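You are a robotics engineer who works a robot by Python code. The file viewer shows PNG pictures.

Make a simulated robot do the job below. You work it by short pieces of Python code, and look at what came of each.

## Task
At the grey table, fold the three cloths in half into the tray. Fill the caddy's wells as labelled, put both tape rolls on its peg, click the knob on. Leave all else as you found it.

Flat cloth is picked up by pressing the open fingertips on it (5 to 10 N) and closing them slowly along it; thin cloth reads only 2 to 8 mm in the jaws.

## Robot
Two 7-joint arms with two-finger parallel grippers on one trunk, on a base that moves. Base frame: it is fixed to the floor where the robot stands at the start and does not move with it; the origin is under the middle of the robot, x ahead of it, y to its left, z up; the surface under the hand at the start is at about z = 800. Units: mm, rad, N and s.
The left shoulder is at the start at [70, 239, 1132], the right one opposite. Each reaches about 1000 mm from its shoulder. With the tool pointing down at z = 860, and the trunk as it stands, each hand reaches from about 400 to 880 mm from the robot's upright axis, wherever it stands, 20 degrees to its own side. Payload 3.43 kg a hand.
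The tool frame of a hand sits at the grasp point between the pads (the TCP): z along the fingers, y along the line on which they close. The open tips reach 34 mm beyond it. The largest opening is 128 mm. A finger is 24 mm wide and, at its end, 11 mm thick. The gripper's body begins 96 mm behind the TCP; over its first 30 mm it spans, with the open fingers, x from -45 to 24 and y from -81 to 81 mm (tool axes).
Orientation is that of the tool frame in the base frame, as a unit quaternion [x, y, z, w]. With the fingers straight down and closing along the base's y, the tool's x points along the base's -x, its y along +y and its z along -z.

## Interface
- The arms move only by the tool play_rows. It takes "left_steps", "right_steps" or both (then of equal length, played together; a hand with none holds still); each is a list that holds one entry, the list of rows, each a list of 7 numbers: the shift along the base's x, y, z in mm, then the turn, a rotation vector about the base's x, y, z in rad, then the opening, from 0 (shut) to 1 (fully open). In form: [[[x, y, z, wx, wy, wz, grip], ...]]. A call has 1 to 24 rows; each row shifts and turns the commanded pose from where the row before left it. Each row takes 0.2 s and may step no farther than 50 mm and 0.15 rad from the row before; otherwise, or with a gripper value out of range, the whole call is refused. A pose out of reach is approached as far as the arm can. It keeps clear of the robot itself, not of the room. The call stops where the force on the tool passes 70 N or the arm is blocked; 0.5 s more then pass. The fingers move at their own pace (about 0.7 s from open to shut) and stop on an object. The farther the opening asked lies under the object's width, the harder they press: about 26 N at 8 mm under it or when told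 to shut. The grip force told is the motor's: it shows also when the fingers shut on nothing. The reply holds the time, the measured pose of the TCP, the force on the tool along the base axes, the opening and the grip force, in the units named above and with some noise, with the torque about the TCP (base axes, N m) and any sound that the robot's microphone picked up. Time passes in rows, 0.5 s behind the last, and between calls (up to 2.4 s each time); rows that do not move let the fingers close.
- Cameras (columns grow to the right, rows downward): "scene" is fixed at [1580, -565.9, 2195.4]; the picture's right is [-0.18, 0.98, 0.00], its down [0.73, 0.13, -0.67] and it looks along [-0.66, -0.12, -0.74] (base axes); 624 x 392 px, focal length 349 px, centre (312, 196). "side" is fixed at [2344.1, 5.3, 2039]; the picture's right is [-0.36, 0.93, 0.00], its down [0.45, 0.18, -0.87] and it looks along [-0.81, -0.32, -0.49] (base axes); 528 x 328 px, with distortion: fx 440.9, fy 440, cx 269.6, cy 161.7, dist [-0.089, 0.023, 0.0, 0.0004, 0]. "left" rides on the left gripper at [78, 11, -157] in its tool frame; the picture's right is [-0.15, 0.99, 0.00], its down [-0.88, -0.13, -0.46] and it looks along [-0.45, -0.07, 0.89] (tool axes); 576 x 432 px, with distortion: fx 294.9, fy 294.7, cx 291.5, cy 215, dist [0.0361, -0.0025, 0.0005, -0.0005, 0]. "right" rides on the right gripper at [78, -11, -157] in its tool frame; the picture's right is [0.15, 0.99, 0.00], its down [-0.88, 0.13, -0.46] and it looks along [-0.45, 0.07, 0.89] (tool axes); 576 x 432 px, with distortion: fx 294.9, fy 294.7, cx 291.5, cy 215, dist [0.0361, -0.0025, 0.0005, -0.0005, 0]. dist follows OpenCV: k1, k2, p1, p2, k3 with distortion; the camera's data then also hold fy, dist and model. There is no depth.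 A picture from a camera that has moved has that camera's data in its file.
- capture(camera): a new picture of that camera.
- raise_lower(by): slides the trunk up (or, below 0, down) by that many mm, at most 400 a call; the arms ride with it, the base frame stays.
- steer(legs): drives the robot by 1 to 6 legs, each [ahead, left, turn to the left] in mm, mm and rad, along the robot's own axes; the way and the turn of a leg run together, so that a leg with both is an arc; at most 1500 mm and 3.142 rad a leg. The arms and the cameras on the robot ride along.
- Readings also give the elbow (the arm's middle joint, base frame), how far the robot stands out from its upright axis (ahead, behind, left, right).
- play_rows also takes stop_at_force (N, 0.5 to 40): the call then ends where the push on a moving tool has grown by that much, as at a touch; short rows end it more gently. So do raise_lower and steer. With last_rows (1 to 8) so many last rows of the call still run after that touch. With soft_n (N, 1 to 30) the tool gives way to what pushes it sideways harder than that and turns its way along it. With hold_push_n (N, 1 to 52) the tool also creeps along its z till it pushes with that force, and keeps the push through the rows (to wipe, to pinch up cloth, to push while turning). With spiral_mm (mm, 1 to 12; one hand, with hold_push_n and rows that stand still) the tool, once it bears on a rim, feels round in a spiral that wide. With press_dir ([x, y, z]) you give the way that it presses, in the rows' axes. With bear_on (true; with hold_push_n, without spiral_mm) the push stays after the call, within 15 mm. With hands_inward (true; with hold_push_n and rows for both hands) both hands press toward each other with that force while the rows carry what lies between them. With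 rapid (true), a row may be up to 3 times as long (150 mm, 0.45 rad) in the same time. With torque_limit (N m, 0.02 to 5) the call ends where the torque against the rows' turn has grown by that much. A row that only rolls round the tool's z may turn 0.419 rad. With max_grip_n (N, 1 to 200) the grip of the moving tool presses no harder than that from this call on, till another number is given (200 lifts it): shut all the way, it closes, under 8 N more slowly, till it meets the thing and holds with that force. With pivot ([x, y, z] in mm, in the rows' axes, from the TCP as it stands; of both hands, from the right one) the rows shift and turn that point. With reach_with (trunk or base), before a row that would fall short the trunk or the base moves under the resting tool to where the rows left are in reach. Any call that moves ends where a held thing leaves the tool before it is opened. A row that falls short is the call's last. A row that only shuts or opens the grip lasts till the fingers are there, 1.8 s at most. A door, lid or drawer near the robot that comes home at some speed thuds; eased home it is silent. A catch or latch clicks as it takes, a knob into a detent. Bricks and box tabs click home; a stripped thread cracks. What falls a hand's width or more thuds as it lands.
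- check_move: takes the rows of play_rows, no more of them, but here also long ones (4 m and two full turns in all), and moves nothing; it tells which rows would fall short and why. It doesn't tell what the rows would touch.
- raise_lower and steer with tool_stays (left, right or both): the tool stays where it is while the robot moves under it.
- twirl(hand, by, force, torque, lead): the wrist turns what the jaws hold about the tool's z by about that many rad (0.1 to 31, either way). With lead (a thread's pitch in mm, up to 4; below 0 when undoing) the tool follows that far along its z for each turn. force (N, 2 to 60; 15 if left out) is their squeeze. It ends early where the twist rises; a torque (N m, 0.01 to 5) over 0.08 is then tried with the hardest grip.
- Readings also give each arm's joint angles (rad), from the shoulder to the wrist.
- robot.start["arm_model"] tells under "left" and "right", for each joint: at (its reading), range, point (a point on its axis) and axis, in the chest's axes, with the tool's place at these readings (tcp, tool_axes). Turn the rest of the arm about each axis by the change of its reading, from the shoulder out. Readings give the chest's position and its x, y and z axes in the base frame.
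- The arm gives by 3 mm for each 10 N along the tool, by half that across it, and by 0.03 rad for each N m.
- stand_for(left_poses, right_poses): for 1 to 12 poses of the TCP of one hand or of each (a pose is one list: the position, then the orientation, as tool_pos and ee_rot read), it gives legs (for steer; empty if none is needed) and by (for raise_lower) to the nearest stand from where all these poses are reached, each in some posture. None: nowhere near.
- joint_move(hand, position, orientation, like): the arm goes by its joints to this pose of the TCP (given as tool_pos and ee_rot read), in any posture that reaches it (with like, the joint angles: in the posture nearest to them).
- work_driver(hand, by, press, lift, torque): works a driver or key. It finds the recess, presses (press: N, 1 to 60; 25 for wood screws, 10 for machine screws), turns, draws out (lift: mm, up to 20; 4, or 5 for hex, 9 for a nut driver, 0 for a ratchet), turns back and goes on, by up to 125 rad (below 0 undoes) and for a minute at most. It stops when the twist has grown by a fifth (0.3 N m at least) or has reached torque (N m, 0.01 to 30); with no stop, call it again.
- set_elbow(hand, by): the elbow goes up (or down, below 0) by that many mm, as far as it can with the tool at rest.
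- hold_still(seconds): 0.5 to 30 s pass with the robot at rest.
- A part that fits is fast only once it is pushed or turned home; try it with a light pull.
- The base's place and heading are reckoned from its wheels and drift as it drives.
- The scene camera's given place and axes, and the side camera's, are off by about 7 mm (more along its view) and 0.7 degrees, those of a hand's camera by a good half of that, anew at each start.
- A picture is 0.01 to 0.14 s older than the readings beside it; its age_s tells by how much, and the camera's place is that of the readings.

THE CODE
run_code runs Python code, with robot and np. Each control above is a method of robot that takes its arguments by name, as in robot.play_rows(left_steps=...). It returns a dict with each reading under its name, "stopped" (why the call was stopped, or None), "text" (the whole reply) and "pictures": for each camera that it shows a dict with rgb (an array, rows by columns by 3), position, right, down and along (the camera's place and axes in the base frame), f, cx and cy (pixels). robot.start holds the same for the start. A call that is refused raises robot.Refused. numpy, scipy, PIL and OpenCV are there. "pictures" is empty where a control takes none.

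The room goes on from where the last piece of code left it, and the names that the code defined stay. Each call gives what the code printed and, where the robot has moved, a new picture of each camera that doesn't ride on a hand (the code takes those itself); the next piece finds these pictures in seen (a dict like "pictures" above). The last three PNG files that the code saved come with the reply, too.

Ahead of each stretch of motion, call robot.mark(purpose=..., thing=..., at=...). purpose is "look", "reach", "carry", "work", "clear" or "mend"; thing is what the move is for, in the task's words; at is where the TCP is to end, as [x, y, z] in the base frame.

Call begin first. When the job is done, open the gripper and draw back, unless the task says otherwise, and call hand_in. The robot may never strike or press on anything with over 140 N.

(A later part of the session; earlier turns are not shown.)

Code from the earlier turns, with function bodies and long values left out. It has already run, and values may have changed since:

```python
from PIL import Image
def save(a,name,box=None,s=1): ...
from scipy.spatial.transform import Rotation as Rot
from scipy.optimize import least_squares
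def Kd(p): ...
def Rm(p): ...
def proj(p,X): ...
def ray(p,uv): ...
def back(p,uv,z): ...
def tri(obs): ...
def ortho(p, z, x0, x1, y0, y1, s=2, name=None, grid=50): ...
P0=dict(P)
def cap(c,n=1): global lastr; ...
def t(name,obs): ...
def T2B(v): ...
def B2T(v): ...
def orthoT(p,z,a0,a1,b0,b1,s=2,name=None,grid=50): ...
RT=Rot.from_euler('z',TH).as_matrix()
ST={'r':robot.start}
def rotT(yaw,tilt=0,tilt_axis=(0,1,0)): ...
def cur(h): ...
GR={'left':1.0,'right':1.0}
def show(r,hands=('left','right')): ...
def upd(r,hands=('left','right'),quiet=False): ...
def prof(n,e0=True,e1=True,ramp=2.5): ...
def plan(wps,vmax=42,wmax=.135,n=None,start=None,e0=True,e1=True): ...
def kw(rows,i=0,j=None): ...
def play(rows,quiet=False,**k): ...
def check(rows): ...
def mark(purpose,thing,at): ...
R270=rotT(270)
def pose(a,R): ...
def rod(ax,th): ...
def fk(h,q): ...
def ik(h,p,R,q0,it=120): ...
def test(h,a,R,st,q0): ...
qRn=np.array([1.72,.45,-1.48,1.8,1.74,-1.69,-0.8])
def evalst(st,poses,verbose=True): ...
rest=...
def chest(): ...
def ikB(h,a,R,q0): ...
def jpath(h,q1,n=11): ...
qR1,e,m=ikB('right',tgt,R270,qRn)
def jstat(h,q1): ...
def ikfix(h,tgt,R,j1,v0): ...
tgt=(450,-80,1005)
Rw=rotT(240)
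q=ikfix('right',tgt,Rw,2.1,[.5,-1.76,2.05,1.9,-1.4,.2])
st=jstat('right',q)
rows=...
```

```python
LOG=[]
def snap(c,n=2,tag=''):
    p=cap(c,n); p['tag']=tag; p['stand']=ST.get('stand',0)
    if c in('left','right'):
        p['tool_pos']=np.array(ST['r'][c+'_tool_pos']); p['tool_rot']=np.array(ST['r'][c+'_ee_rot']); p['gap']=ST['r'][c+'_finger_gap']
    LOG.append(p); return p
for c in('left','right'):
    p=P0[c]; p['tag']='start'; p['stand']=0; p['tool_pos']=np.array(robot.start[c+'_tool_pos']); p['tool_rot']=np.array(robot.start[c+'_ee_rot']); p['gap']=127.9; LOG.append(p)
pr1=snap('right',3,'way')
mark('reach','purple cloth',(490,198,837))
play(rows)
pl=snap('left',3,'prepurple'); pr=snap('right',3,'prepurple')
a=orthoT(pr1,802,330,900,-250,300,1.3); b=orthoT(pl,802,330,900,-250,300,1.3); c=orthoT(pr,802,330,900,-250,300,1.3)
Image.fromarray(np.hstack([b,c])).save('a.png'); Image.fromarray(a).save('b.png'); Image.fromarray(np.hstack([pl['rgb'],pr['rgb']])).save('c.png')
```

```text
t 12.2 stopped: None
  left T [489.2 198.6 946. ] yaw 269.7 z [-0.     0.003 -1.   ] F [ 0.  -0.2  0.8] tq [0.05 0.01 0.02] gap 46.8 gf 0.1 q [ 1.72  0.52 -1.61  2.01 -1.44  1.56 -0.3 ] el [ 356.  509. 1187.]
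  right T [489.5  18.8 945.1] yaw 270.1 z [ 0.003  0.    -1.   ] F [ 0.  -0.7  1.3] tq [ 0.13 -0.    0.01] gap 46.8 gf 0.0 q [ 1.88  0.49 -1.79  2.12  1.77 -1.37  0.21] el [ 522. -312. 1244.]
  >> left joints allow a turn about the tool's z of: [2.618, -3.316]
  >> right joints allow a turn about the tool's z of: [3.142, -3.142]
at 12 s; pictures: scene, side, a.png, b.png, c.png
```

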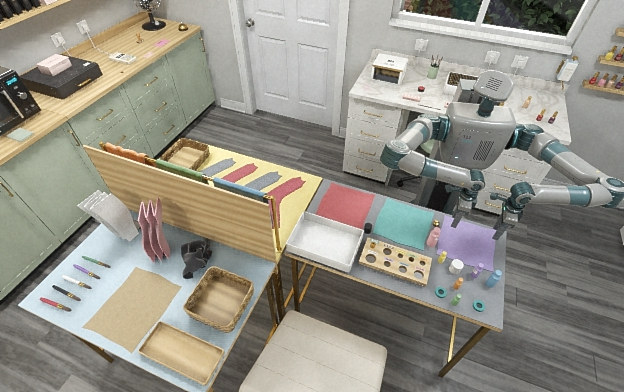

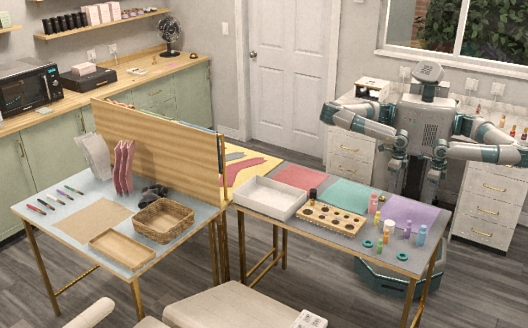

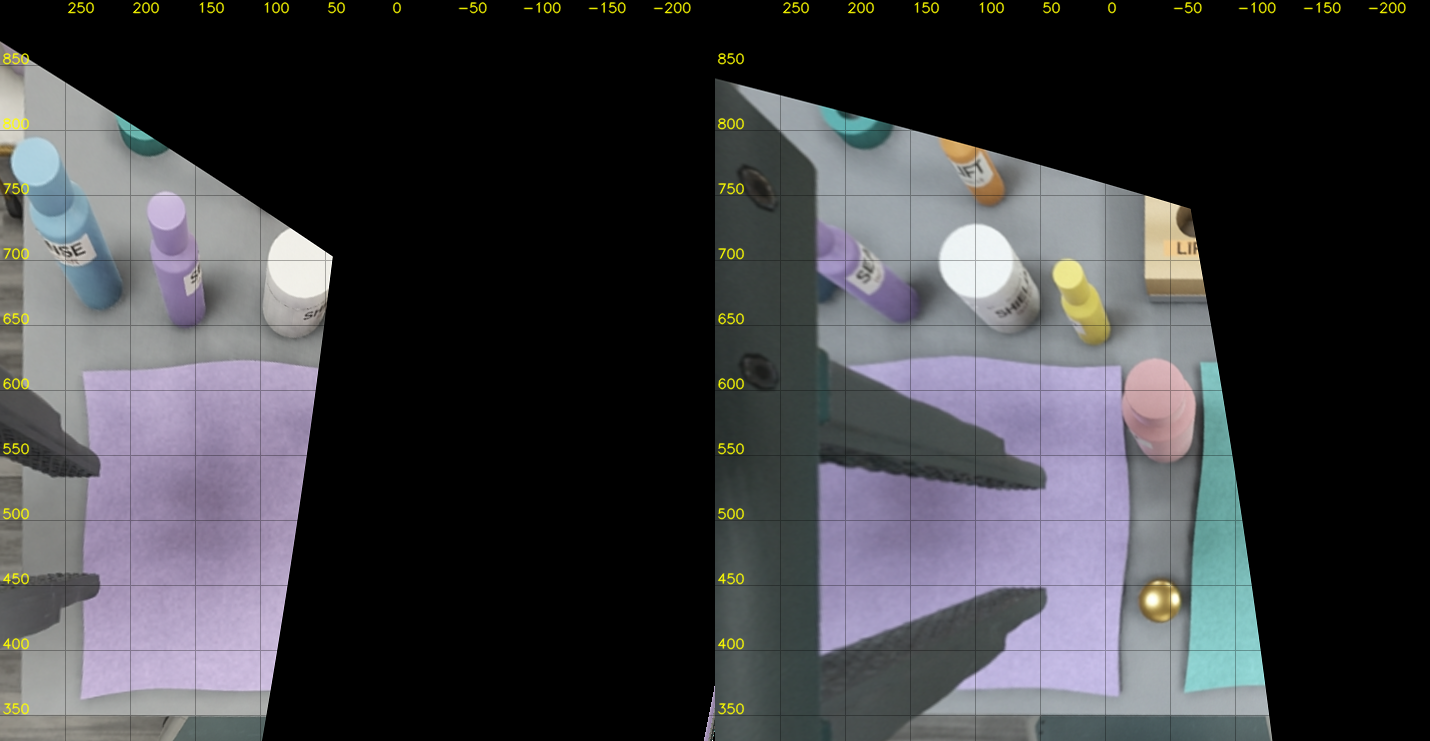

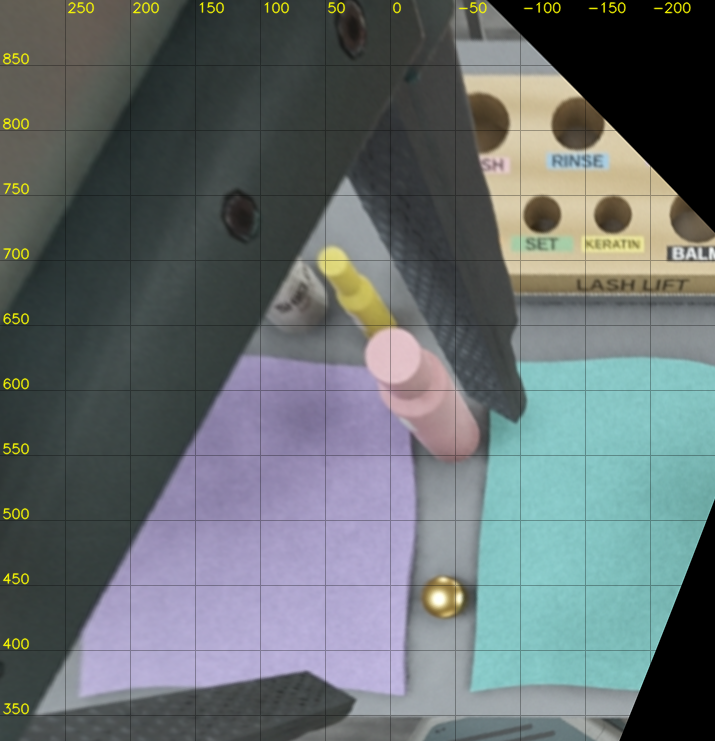

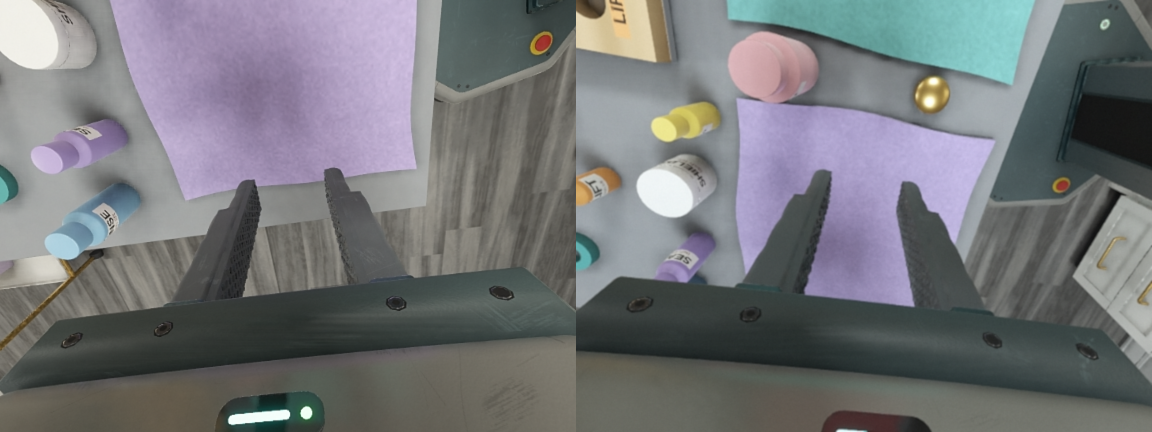

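```python
mark('reach','purple cloth',(492,201,836))
rows=plan({'left':[((492,201,841),R270,44)],'right':[((492.5,22,841),R270,44)]},vmax=32)
play(rows)
g=44/128
z=np.array([[0,0,0,0,0,0,g]]*5)
r=play({'left':z,'right':z},hold_push_n=7)
print(r['text'])
```

```text
t 13.8 stopped: None
  left T [492.  200.7 840.7] yaw 270.2 z [-0.002  0.004 -1.   ] F [ 0.6 -0.2  1.3] tq [0.04 0.09 0.01] gap 43.7 gf 0.2 q [ 1.56  0.52 -1.7   2.   -1.64  1.46 -0.29] el [ 360.  509. 1121.]
  right T [492.3  21.5 840.5] yaw 270.1 z [ 0.002 -0.001 -1.   ] F [-0.2 -0.1  0.7] tq [ 0.03 -0.04  0.  ] gap 43.7 gf 0.0 q [ 1.72  0.46 -1.91  2.1   1.54 -1.27  0.26] el [ 538. -298. 1179.]
  >> left joints allow a turn about the tool's z of: [2.618, -3.316]
  >> right joints allow a turn about the tool's z of: [2.618, -3.142]
t 15.1 stopped: None
  left T [492.  200.6 838. ] yaw 270.2 z [-0.     0.003 -1.   ] F [0.3 0.3 7. ] tq [0.13 0.11 0.  ] gap 43.7 gf 0.1 q [ 1.55  0.52 -1.7   2.   -1.65  1.45 -0.29] el [ 360.  509. 1120.]
  right T [492.2  21.4 837.7] yaw 270.1 z [ 0.003  0.    -1.   ] F [ 0.7 -1.2  6.9] tq [0.18 0.06 0.01] gap 43.7 gf 0.1 q [ 1.71  0.46 -1.91  2.1   1.53 -1.27  0.26] el [ 539. -298. 1177.]
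  >> left joints allow a turn about the tool's z of: [2.618, -3.316]
  >> right joints allow a turn about the tool's z of: [2.793, -3.142]
time: 15.1
left_tool_pos: [523.0, 93.9, 838.0]
left_ee_rot: [-0.631, 0.776, 0.001, 0.001]
left_ft_force: [0.4, 0.2, 7.0]
left_mean force: [0.34, -0.17, 3.13]
left_wrist_torque: [0.15, 0.08, 0.0]
left_finger_gap: 43.7
left_grip_force: 0.1
left_joint angles: [1.55, 0.517, -1.702, 1.997, -1.651, 1.452, -0.29]
left_elbow: [458.0, 423.0, 1120.0]
right_tool_pos: [485.9, -81.4, 837.7]
right_ee_rot: [-0.63, 0.777, -0.001, 0.001]
right_ft_force: [0.4, -1.3, 6.9]
right_mean force: [-0.04, -0.55, 3.38]
right_wrist_torque: [0.19, 0.02, 0.01]
right_finger_gap: 43.7
right_grip_force: 0.1
right_joint angles: [1.71, 0.464, -1.911, 2.1, 1.534, -1.271, 0.258]
right_elbow: [465.0, -404.0, 1177.0]
left joints allow a turn about the tool's z of: [2.618, -3.316]
right joints allow a turn about the tool's z of: [2.793, -3.142]
trunk travel left (down, up): [-612.0, 328.0]
robot x, y, heading: [2.7, 3.0, 0.001]
stands out: [590.0, 300.0, 490.0, 480.0]
chest position: [4.2, 0.1, 1131.9]
chest axes: [[1.0, 0.0, -0.0037], [0.0, 1.0, -0.0001], [0.0037, 0.0001, 1.0]]
at 15 s; pictures: scene, side
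```

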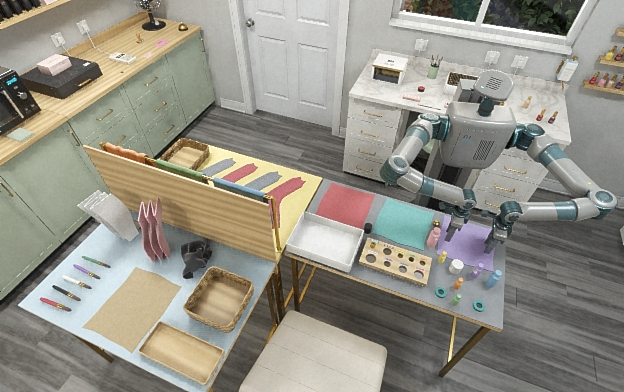

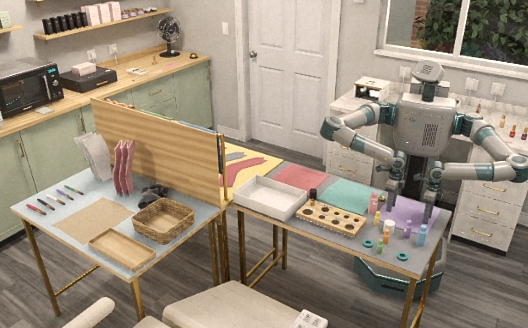

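```python
mark('work','purple cloth',(492,201,838))
z=np.array([[0,0,0,0,0,0,x] for x in list(np.linspace(44/128,0,10)[1:])+[0]])
r=play({'left':z,'right':z},hold_push_n=7)
pl=snap('left',2,'pinch'); pr=snap('right',2,'pinch')
save(np.hstack([pl['rgb'],pr['rgb']]),'a.png',None,1.4)
```

```text
t 22.2 stopped: None
  left T [491.8 200.3 837.9] yaw 270.1 z [-0.002  0.004 -1.   ] F [ 0.2 -0.3  7.1] tq [ 0.2   0.12 -0.02] gap 6.0 gf 8.0 q [ 1.55  0.52 -1.7   2.   -1.65  1.45 -0.29] el [ 360.  509. 1119.]
  right T [491.9  21.6 837.7] yaw 270.1 z [ 0.001  0.002 -1.   ] F [ 0.1 -1.1  7.6] tq [ 0.13  0.03 -0.01] gap 7.0 gf 4.8 q [ 1.71  0.46 -1.91  2.1   1.53 -1.27  0.26] el [ 538. -299. 1176.]
  >> left joints allow a turn about the tool's z of: [2.618, -3.316]
  >> right joints allow a turn about the tool's z of: [2.793, -3.142]
at 22 s; pictures: scene, side, a.png
```

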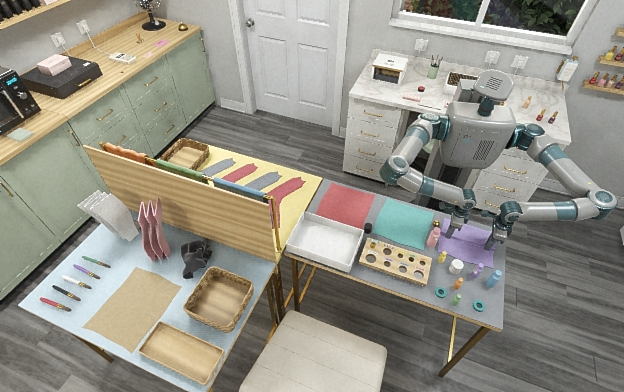

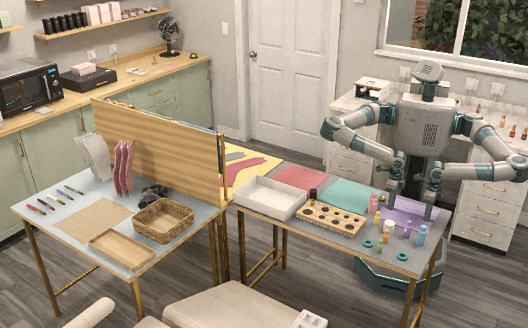

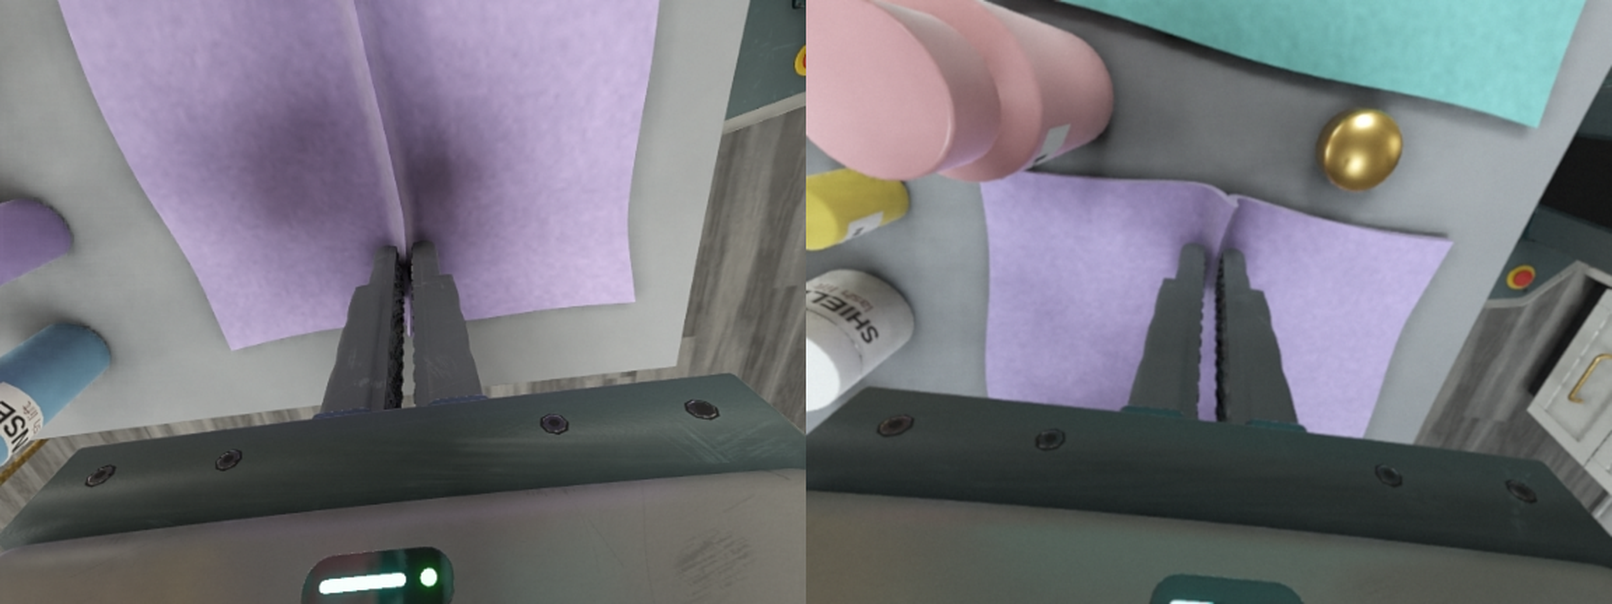

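```python
mark('work','purple cloth',(492,201,1025))
rows=plan({'left':[((492,200.5,1025),R270,0)],'right':[((492,21.5,1025),R270,0)]},vmax=22)
play(rows)
pl=snap('left',2,'hang'); pr=snap('right',2,'hang'); ps=cap('scene',4); pd=cap('side',4)
save(np.hstack([pl['rgb'],pr['rgb']]),'a.png',None,1.4)
save(ps['rgb'],'b.png',(400,150,540,320),6); save(pd['rgb'],'c.png',(340,130,480,270),6)
```

```text
t 25.0 stopped: None
  left T [ 491.8  200.9 1023. ] yaw 270.1 z [-0.003 -0.    -1.   ] F [ 0.1 -0.6 -0.3] tq [-0.    0.01 -0.04] gap 4.7 gf 26.2 q [ 1.82  0.52 -1.52  1.96 -1.31  1.65 -0.33] el [ 348.  506. 1228.]
  right T [ 492.8   22.  1022.8] yaw 270.1 z [-0.007  0.001 -1.   ] F [-0.7  0.5  0.1] tq [ 0.01 -0.12 -0.01] gap 6.2 gf 3.2 q [ 1.98  0.5  -1.71  2.05  1.92 -1.46  0.14] el [ 508. -316. 1285.]
  >> left joints allow a turn about the tool's z of: [2.618, -3.84]
  >> right joints allow a turn about the tool's z of: [3.491, -3.142]
at 26 s; pictures: scene, side, a.png, b.png, c.png
```

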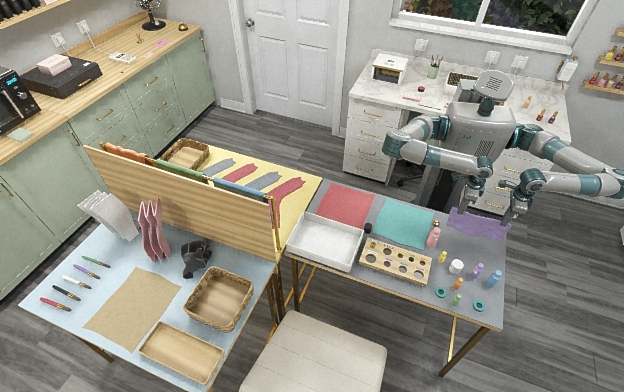

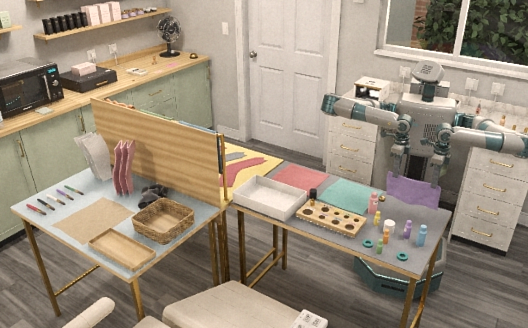

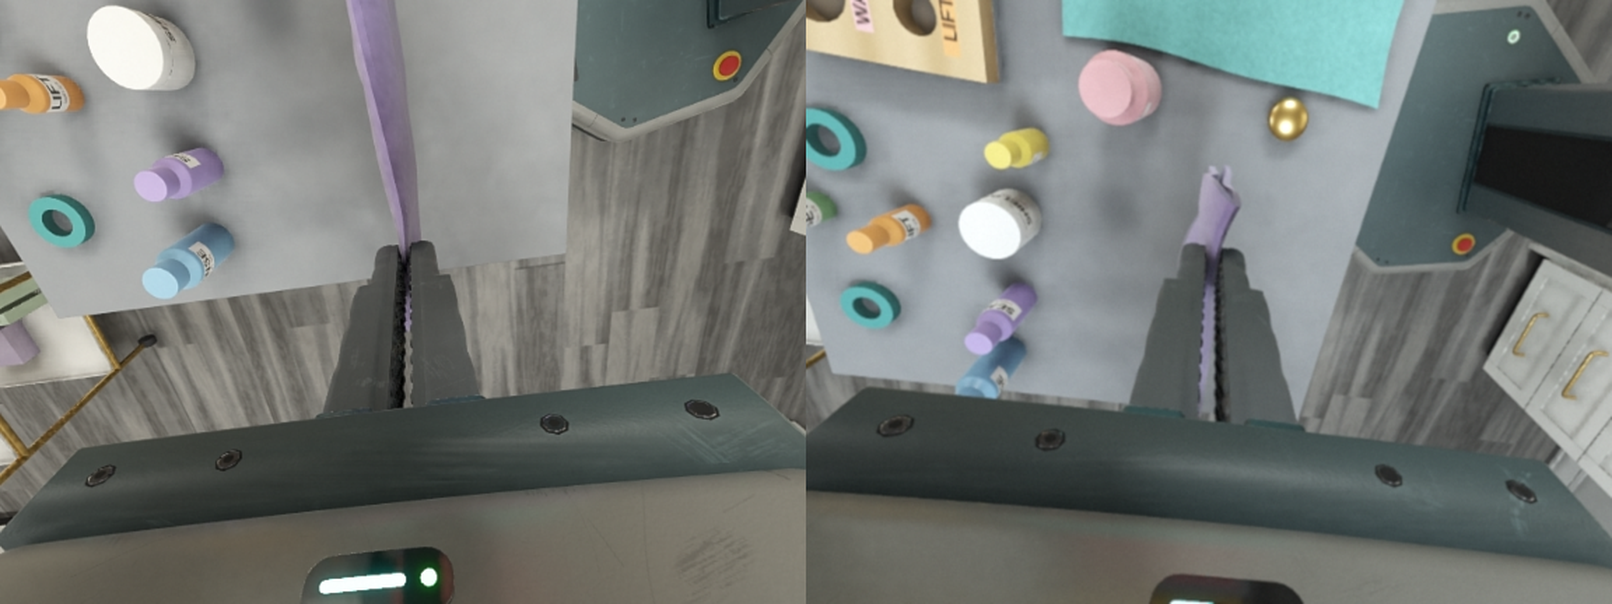

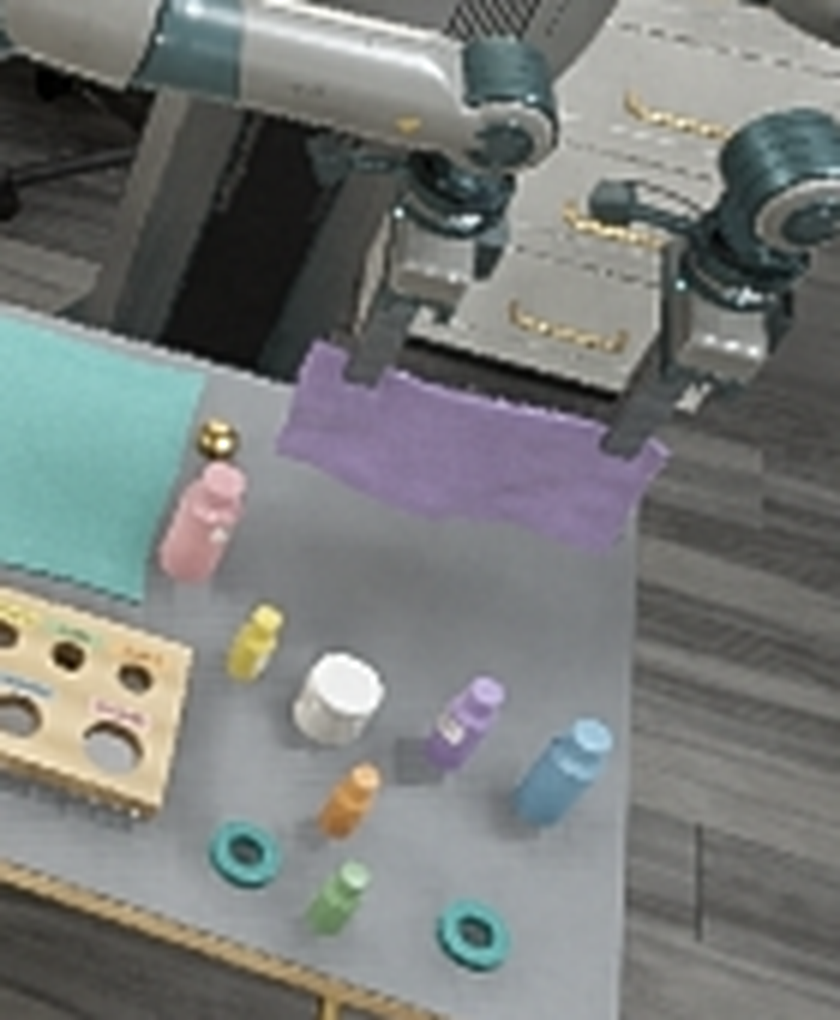

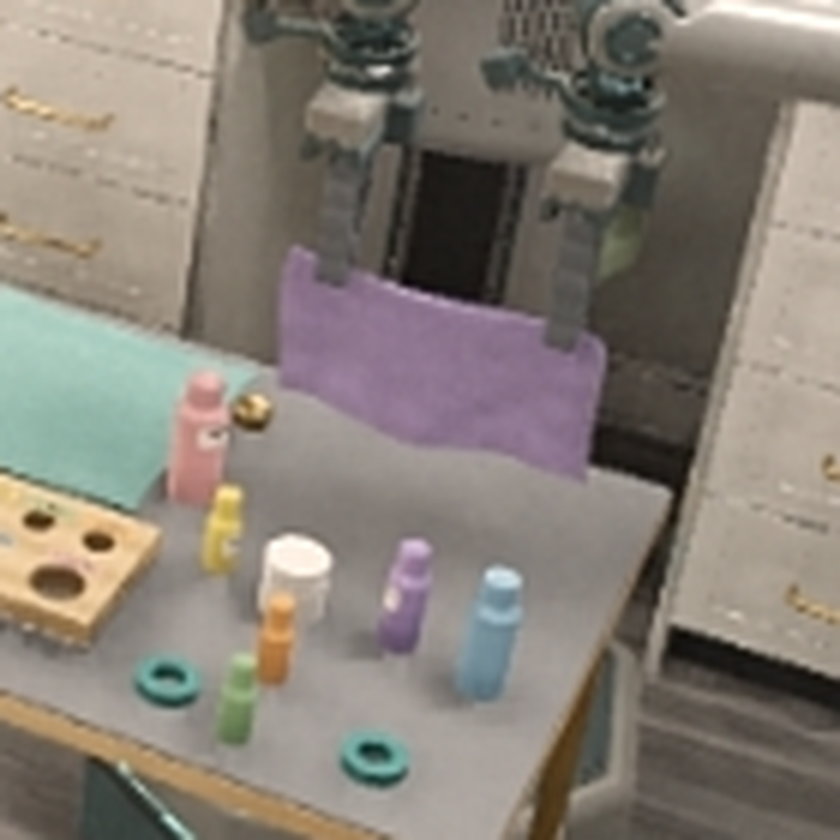

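```python
print(evalst((80,-375,-5,1132),rest,False))
d1=T2B((0,-300,0)); d2=Rot.from_euler('z',8.5,degrees=True).apply(T2B((78,-78,0)))
mark('carry','purple cloth',(690,-437,845))
r=robot.steer(legs=[[float(d1[0]),float(d1[1]),0.0],[float(d2[0]),float(d2[1]),float(np.radians(-17))]]); upd(r); ST['stand']=1
xy=r['robot x, y, heading']; print(xy,B2T((xy[0],xy[1],0)),np.degrees(xy[2])+12)
pl=snap('left',3,'stand1'); pr=snap('right',3,'stand1')
save(np.hstack([pl['rgb'],pr['rgb']]),'a.png',None,1.4)
b=orthoT(pl,828,330,900,-750,-0,1.3); c=orthoT(pr,802,330,900,-750,0,1.3)
Image.fromarray(b).save('b.png');Image.fromarray(c).save('c.png')
```

```text
0.05905771216085265
t 29.4 stopped: None
  left T [ 608.5 -330.1 1022.2] yaw 254.0 z [ 0.004 -0.004 -1.   ] F [ 0.3 -0.9  0.4] tq [0.04 0.06 0.09] gap 4.7 gf 25.9 q [ 1.82  0.52 -1.52  1.96 -1.32  1.64 -0.32] el [ 556.    6. 1227.]
  right T [ 559.1 -502.6 1022.1] yaw 253.8 z [-0.006  0.003 -1.   ] F [-0.3 -0.2  0. ] tq [ 0.14 -0.08  0.02] gap 6.2 gf 3.4 q [ 1.98  0.5  -1.71  2.05  1.92 -1.46  0.14] el [ 478. -831. 1285.]
[-4.4, -390.6, -0.287] [  76.90645699 -382.97926429    0.        ] -4.443888720254627
at 30 s; pictures: scene, side, a.png, b.png, c.png
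```

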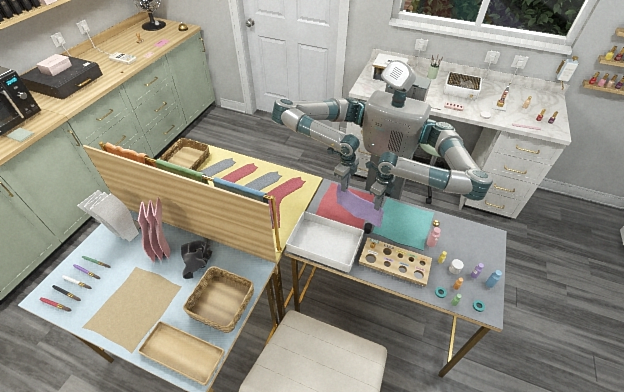

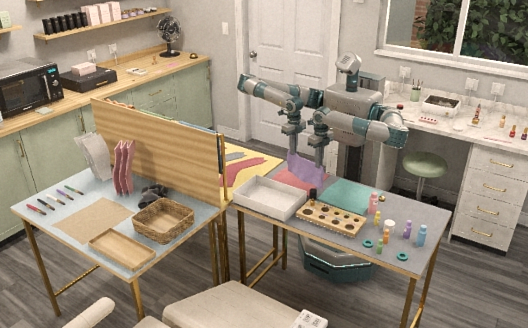

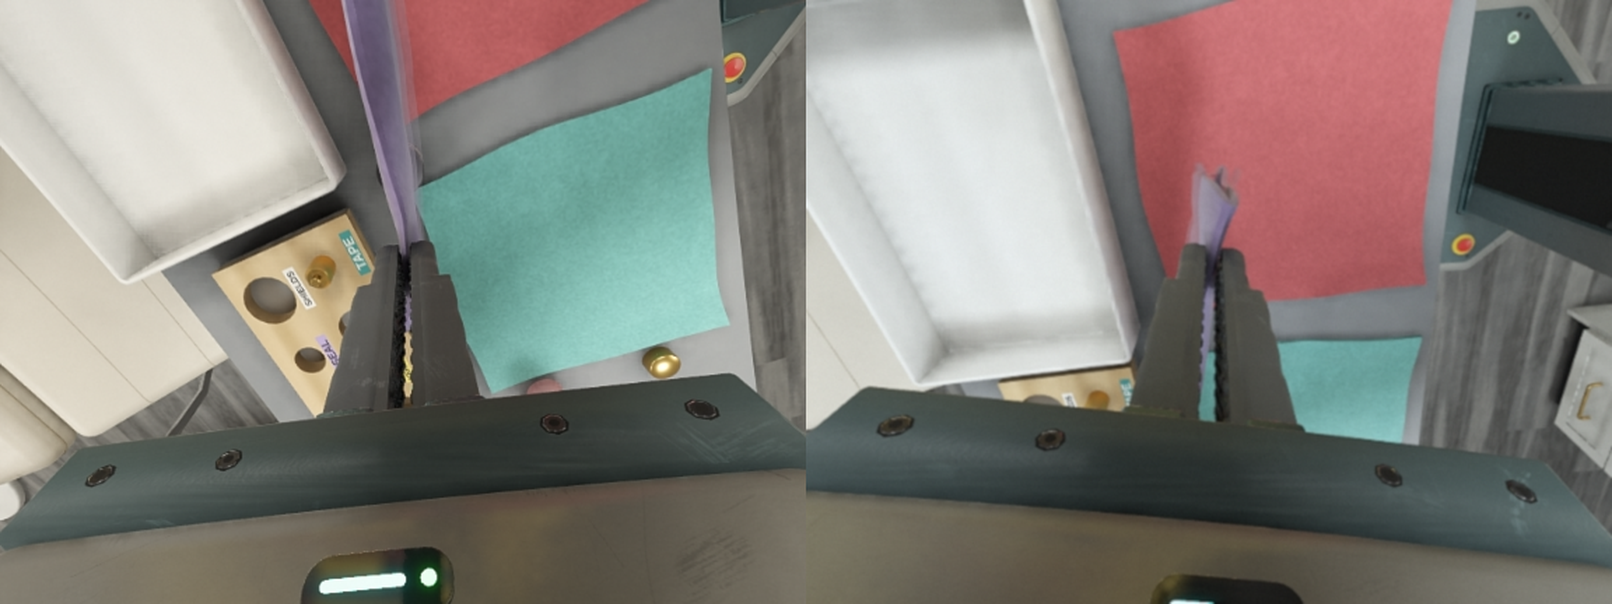

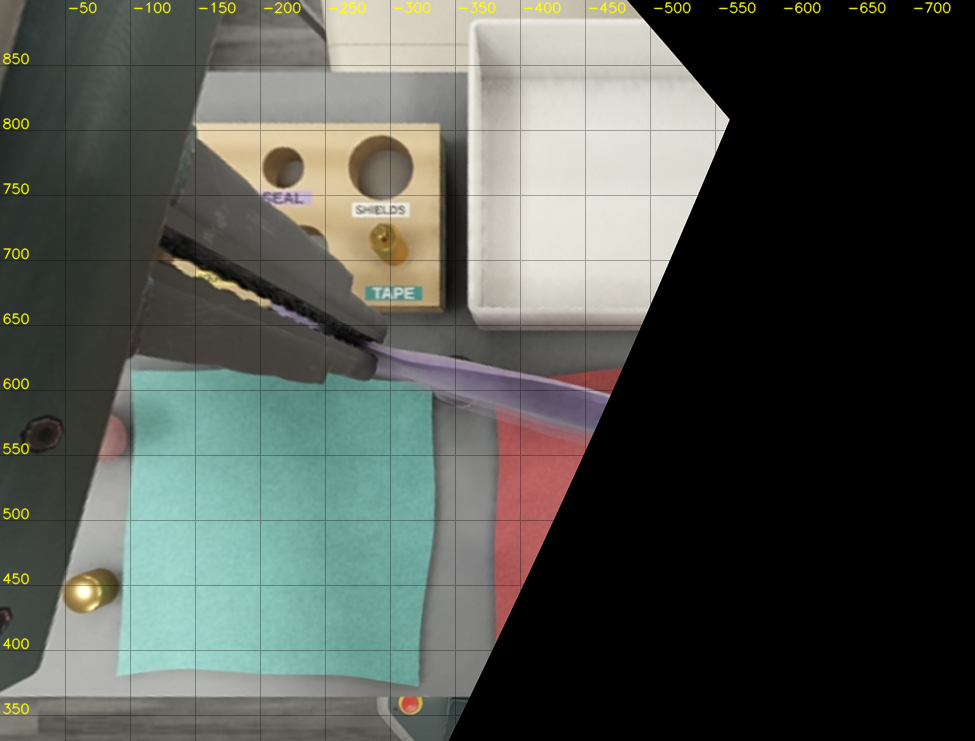

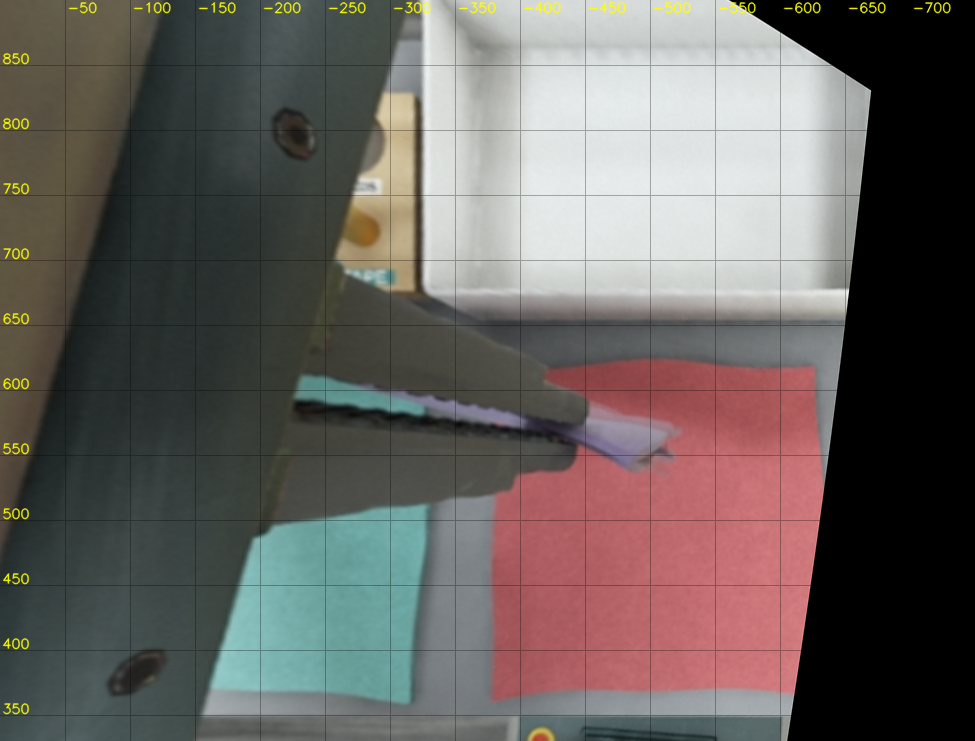

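```python
TILT=20; Rlay=rotT(270,-TILT); dirl=np.array([np.sin(np.radians(TILT)),0,-np.cos(np.radians(TILT))])
def tip2tcp(a,b,z): return tuple(np.array([a,b,z])-34*dirl)
bL,bR=-433.5,-612.5
def both(pts,R=None,g=None,bl=None,br=None):
    bl=bL if bl is None else bl; br=bR if br is None else br
    return {'left':[(tip2tcp(a,bl,z),R,g) for a,z in pts],'right':[(tip2tcp(a,br,z),R,g) for a,z in pts]}
w={'left':[((720,-400,1025),rotT(266,-10),0),(tip2tcp(810,bL,985),Rlay,0),(tip2tcp(833,bL,935),Rlay,0)],
   'right':[((708,-578.5,1025),rotT(266,-10),0),(tip2tcp(810,bR,985),Rlay,0),(tip2tcp(833,bR,935),Rlay,0)]}
rows=plan(w,vmax=25); rc=check(rows)
if 'every row' in rc['text']:
    mark('carry','purple cloth',tip2tcp(727,bL,816))
    play(rows)
    pl=snap('left',1,'overtray'); pr=snap('right',1,'overtray'); ps=cap('scene',3); pd=cap('side',3)
    save(np.hstack([pl['rgb'],pr['rgb']]),'a.png',None,1.4)
    save(ps['rgb'],'b.png',(270,170,400,290),6); save(pd['rgb'],'c.png',(215,120,345,240),6)
```

```text
15 rows: every row is in reach
t 35.1 stopped: None
  left T [ 821.  -432.7  966.9] yaw 269.7 z [ 0.342 -0.001 -0.94 ] F [-0.  -0.4  0.5] tq [ 0.    0.08 -0.02] gap 4.4 gf 25.7 q [ 1.72  0.21 -1.65  1.38 -1.75  1.44 -0.32] el [ 592. -124. 1194.]
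  right T [ 821.  -611.9  967. ] yaw 269.9 z [ 0.339 -0.004 -0.941] F [0.2 0.6 0.7] tq [0.01 0.07 0.  ] gap 6.0 gf 2.9 q [ 1.79  0.53 -1.77  1.5   1.48 -1.28 -0.65] el [ 494. -846. 1211.]
  >> left joints allow a turn about the tool's z of: [2.618, -3.665]
  >> right joints allow a turn about the tool's z of: [3.665, -2.269]
at 35 s; pictures: scene, side, a.png, b.png, c.png
```

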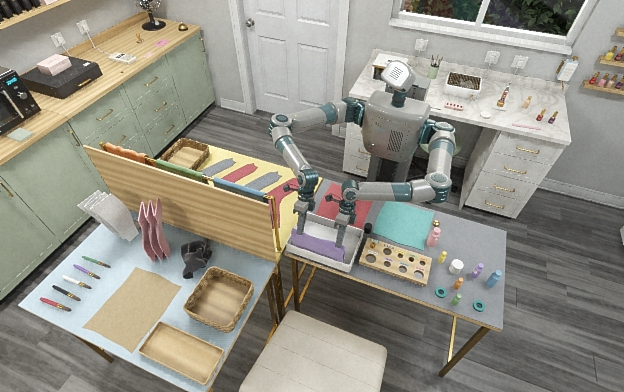

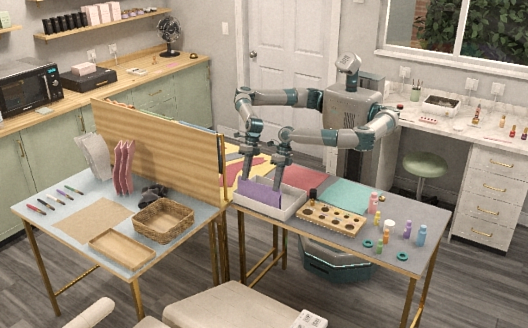

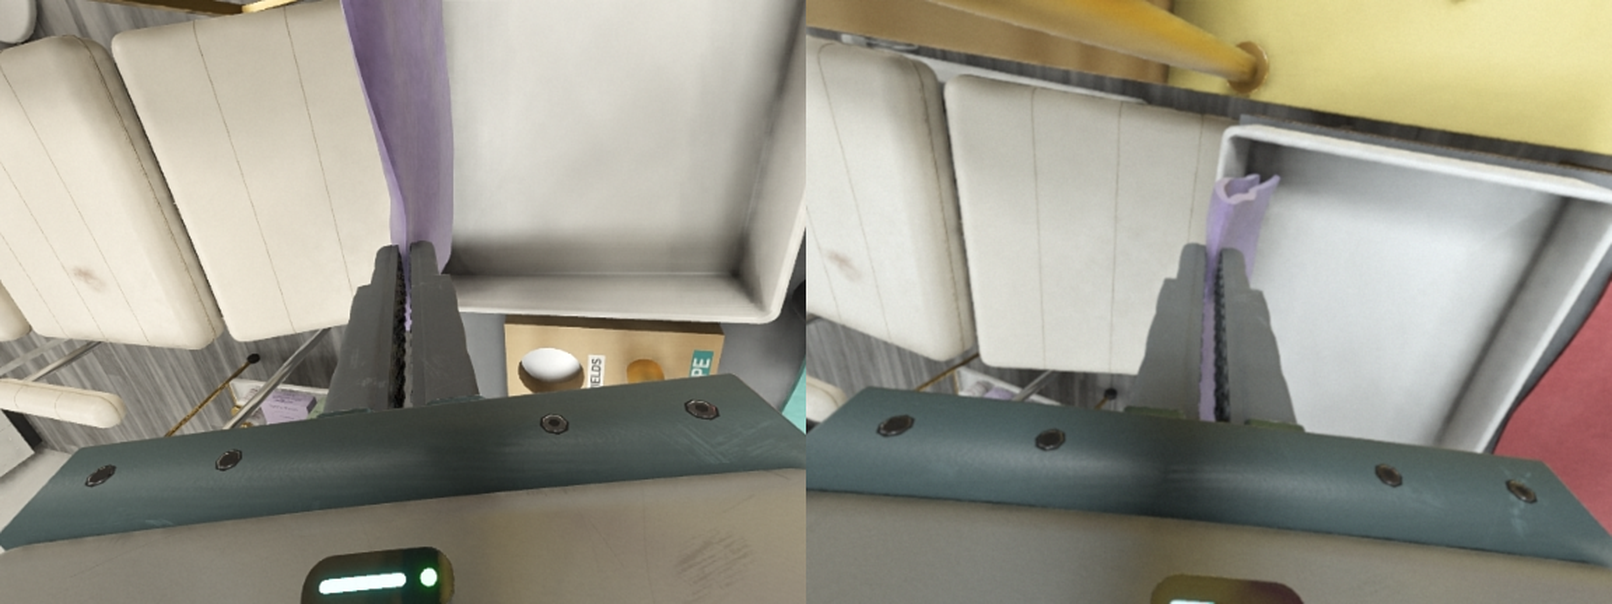

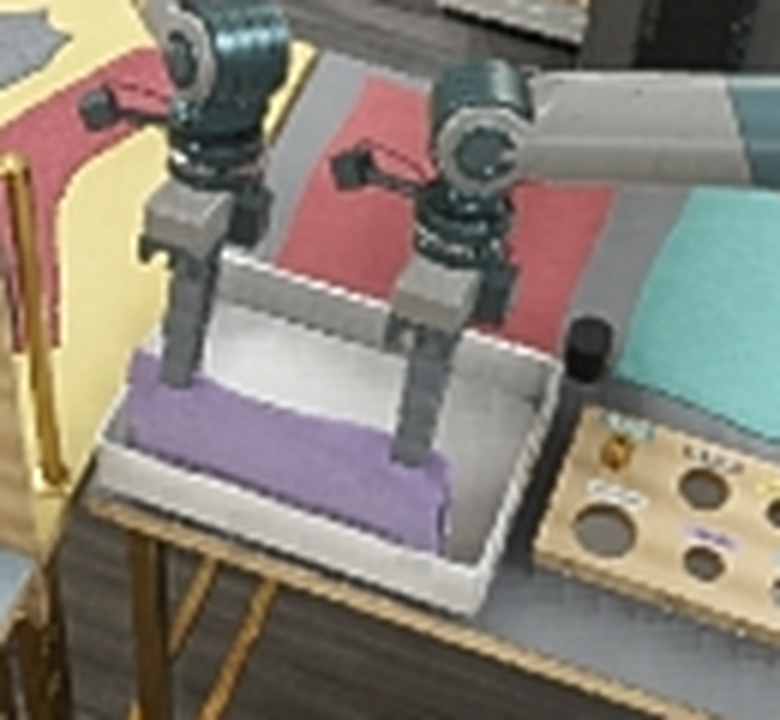

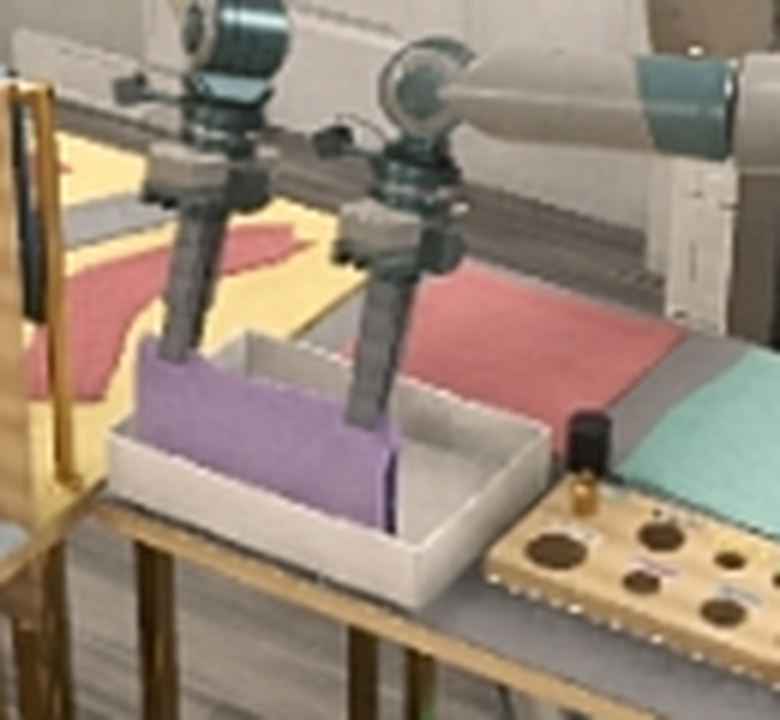

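```python
rows=plan(both([(832,917),(815,905),(786,885),(750,851),(724,817)]),vmax=14); rc=check(rows)
if 'every row' in rc['text']:
    mark('work','purple cloth',tip2tcp(724,bL,817))
    play(rows)
    pl=snap('left',1,'laid'); pr=snap('right',1,'laid'); ps=cap('scene',3); pd=cap('side',3)
    save(np.hstack([pl['rgb'],pr['rgb']]),'a.png',None,1.4)
    save(ps['rgb'],'b.png',(270,170,400,290),6)
```

```text
14 rows: every row is in reach
t 38.4 stopped: None
  left T [ 712.8 -433.8  849.4] yaw 270.2 z [ 0.342  0.    -0.94 ] F [ 0.2 -0.6  1.5] tq [0.11 0.12 0.02] gap 4.4 gf 26.1 q [ 1.6   0.26 -1.77  1.76 -1.94  1.39  0.07] el [ 594. -102. 1138.]
  right T [ 712.2 -612.4  849.4] yaw 269.9 z [ 0.342 -0.004 -0.94 ] F [0.5 0.3 1. ] tq [-0.02  0.09  0.  ] gap 6.0 gf 2.8 q [ 1.68  0.67 -1.88  1.92  1.22 -1.19 -0.3 ] el [ 466. -896. 1160.]
  >> left joints allow a turn about the tool's z of: [3.142, -3.316]
  >> right joints allow a turn about the tool's z of: [3.491, -2.793]
at 38 s; pictures: scene, side, a.png, b.png
```

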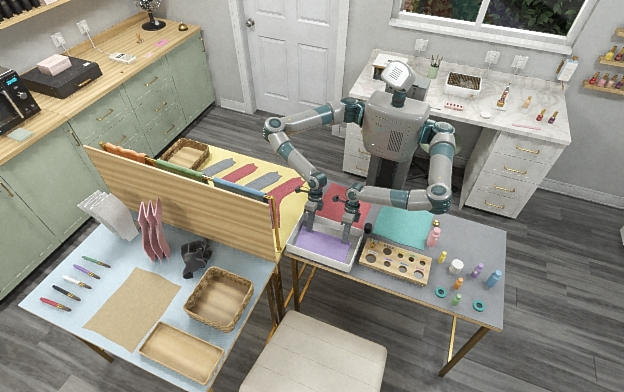

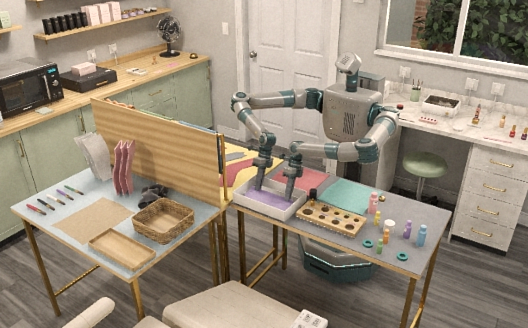

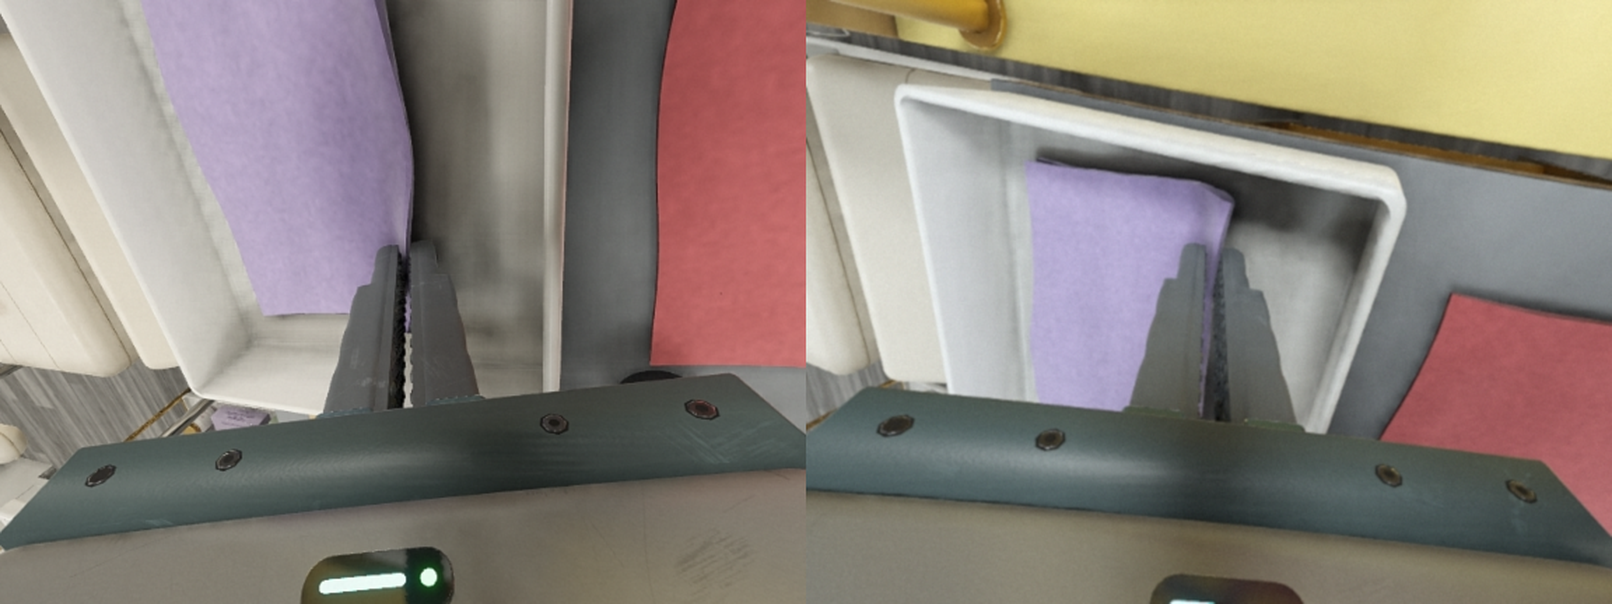

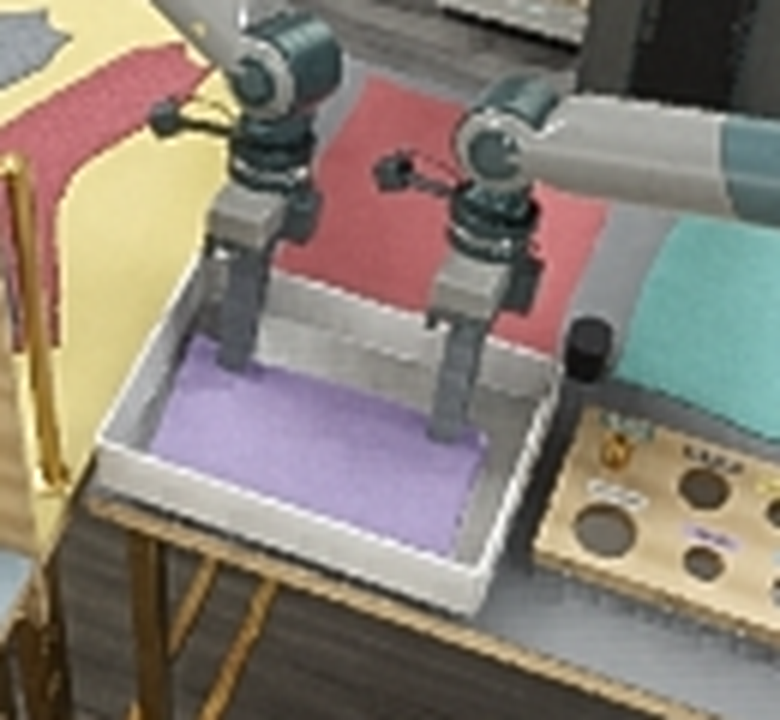

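```python
def release(a,z,thing,nxt,bl,br,am=492):
    mark('clear',thing,tip2tcp(a-16,bL,z+55))
    op=np.array([[0,0,0,0,0,0,20/128]])
    GR['left']=GR['right']=20/128
    w=both([(a-9,z+26),(a-22,z+72)],None,22)
    w['left']+=[((600,(bL+bl)/2,950),rotT(270,-9),44),((am,bl,935),R270,44)]
    w['right']+=[((600,(bR+br)/2,950),rotT(270,-9),44),((am,br,935),R270,44)]
    rows=plan(w,vmax=30); rows={h:np.vstack([op,A]) for h,A in rows.items()}
    return rows
rows=release(724,817,'purple cloth','red cloth',-414.5,-593.5); rc=check(rows)
if 'every row' in rc['text']:
    k=6
    play({h:A[:k] for h,A in rows.items()}) if False else None
    play(rows)
    pl=snap('left',3,'prered'); pr=snap('right',3,'prered'); ps=cap('scene',3)
    b=orthoT(pl,803,330,900,-720,-200,1.4); c=orthoT(pr,803,330,900,-720,-200,1.4)
    Image.fromarray(np.hstack([b,c])).save('a.png')
    save(ps['rgb'],'b.png',(270,170,400,290),6)
```

```text
13 rows: every row is in reach
t 41.7 stopped: None
  left T [ 491.6 -414.8  935.3] yaw 270.0 z [ 0.003  0.    -1.   ] F [ 0.7 -0.4  0.3] tq [0.08 0.12 0.01] gap 43.4 gf 0.1 q [ 1.7   0.29 -1.58  2.19 -1.46  1.52  0.41] el [ 589.  -92. 1187.]
  right T [ 491.9 -593.6  934.8] yaw 270.2 z [ 0.004  0.002 -1.   ] F [-0.3  0.   0.8] tq [ 0.   -0.05  0.02] gap 42.9 gf 0.1 q [ 1.86  0.76 -1.78  2.37  1.7  -1.41 -0.07] el [ 431. -923. 1221.]
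  >> left joints allow a turn about the tool's z of: [3.316, -2.618]
  >> right joints allow a turn about the tool's z of: [3.142, -2.793]
at 42 s; pictures: scene, side, a.png, b.png
```

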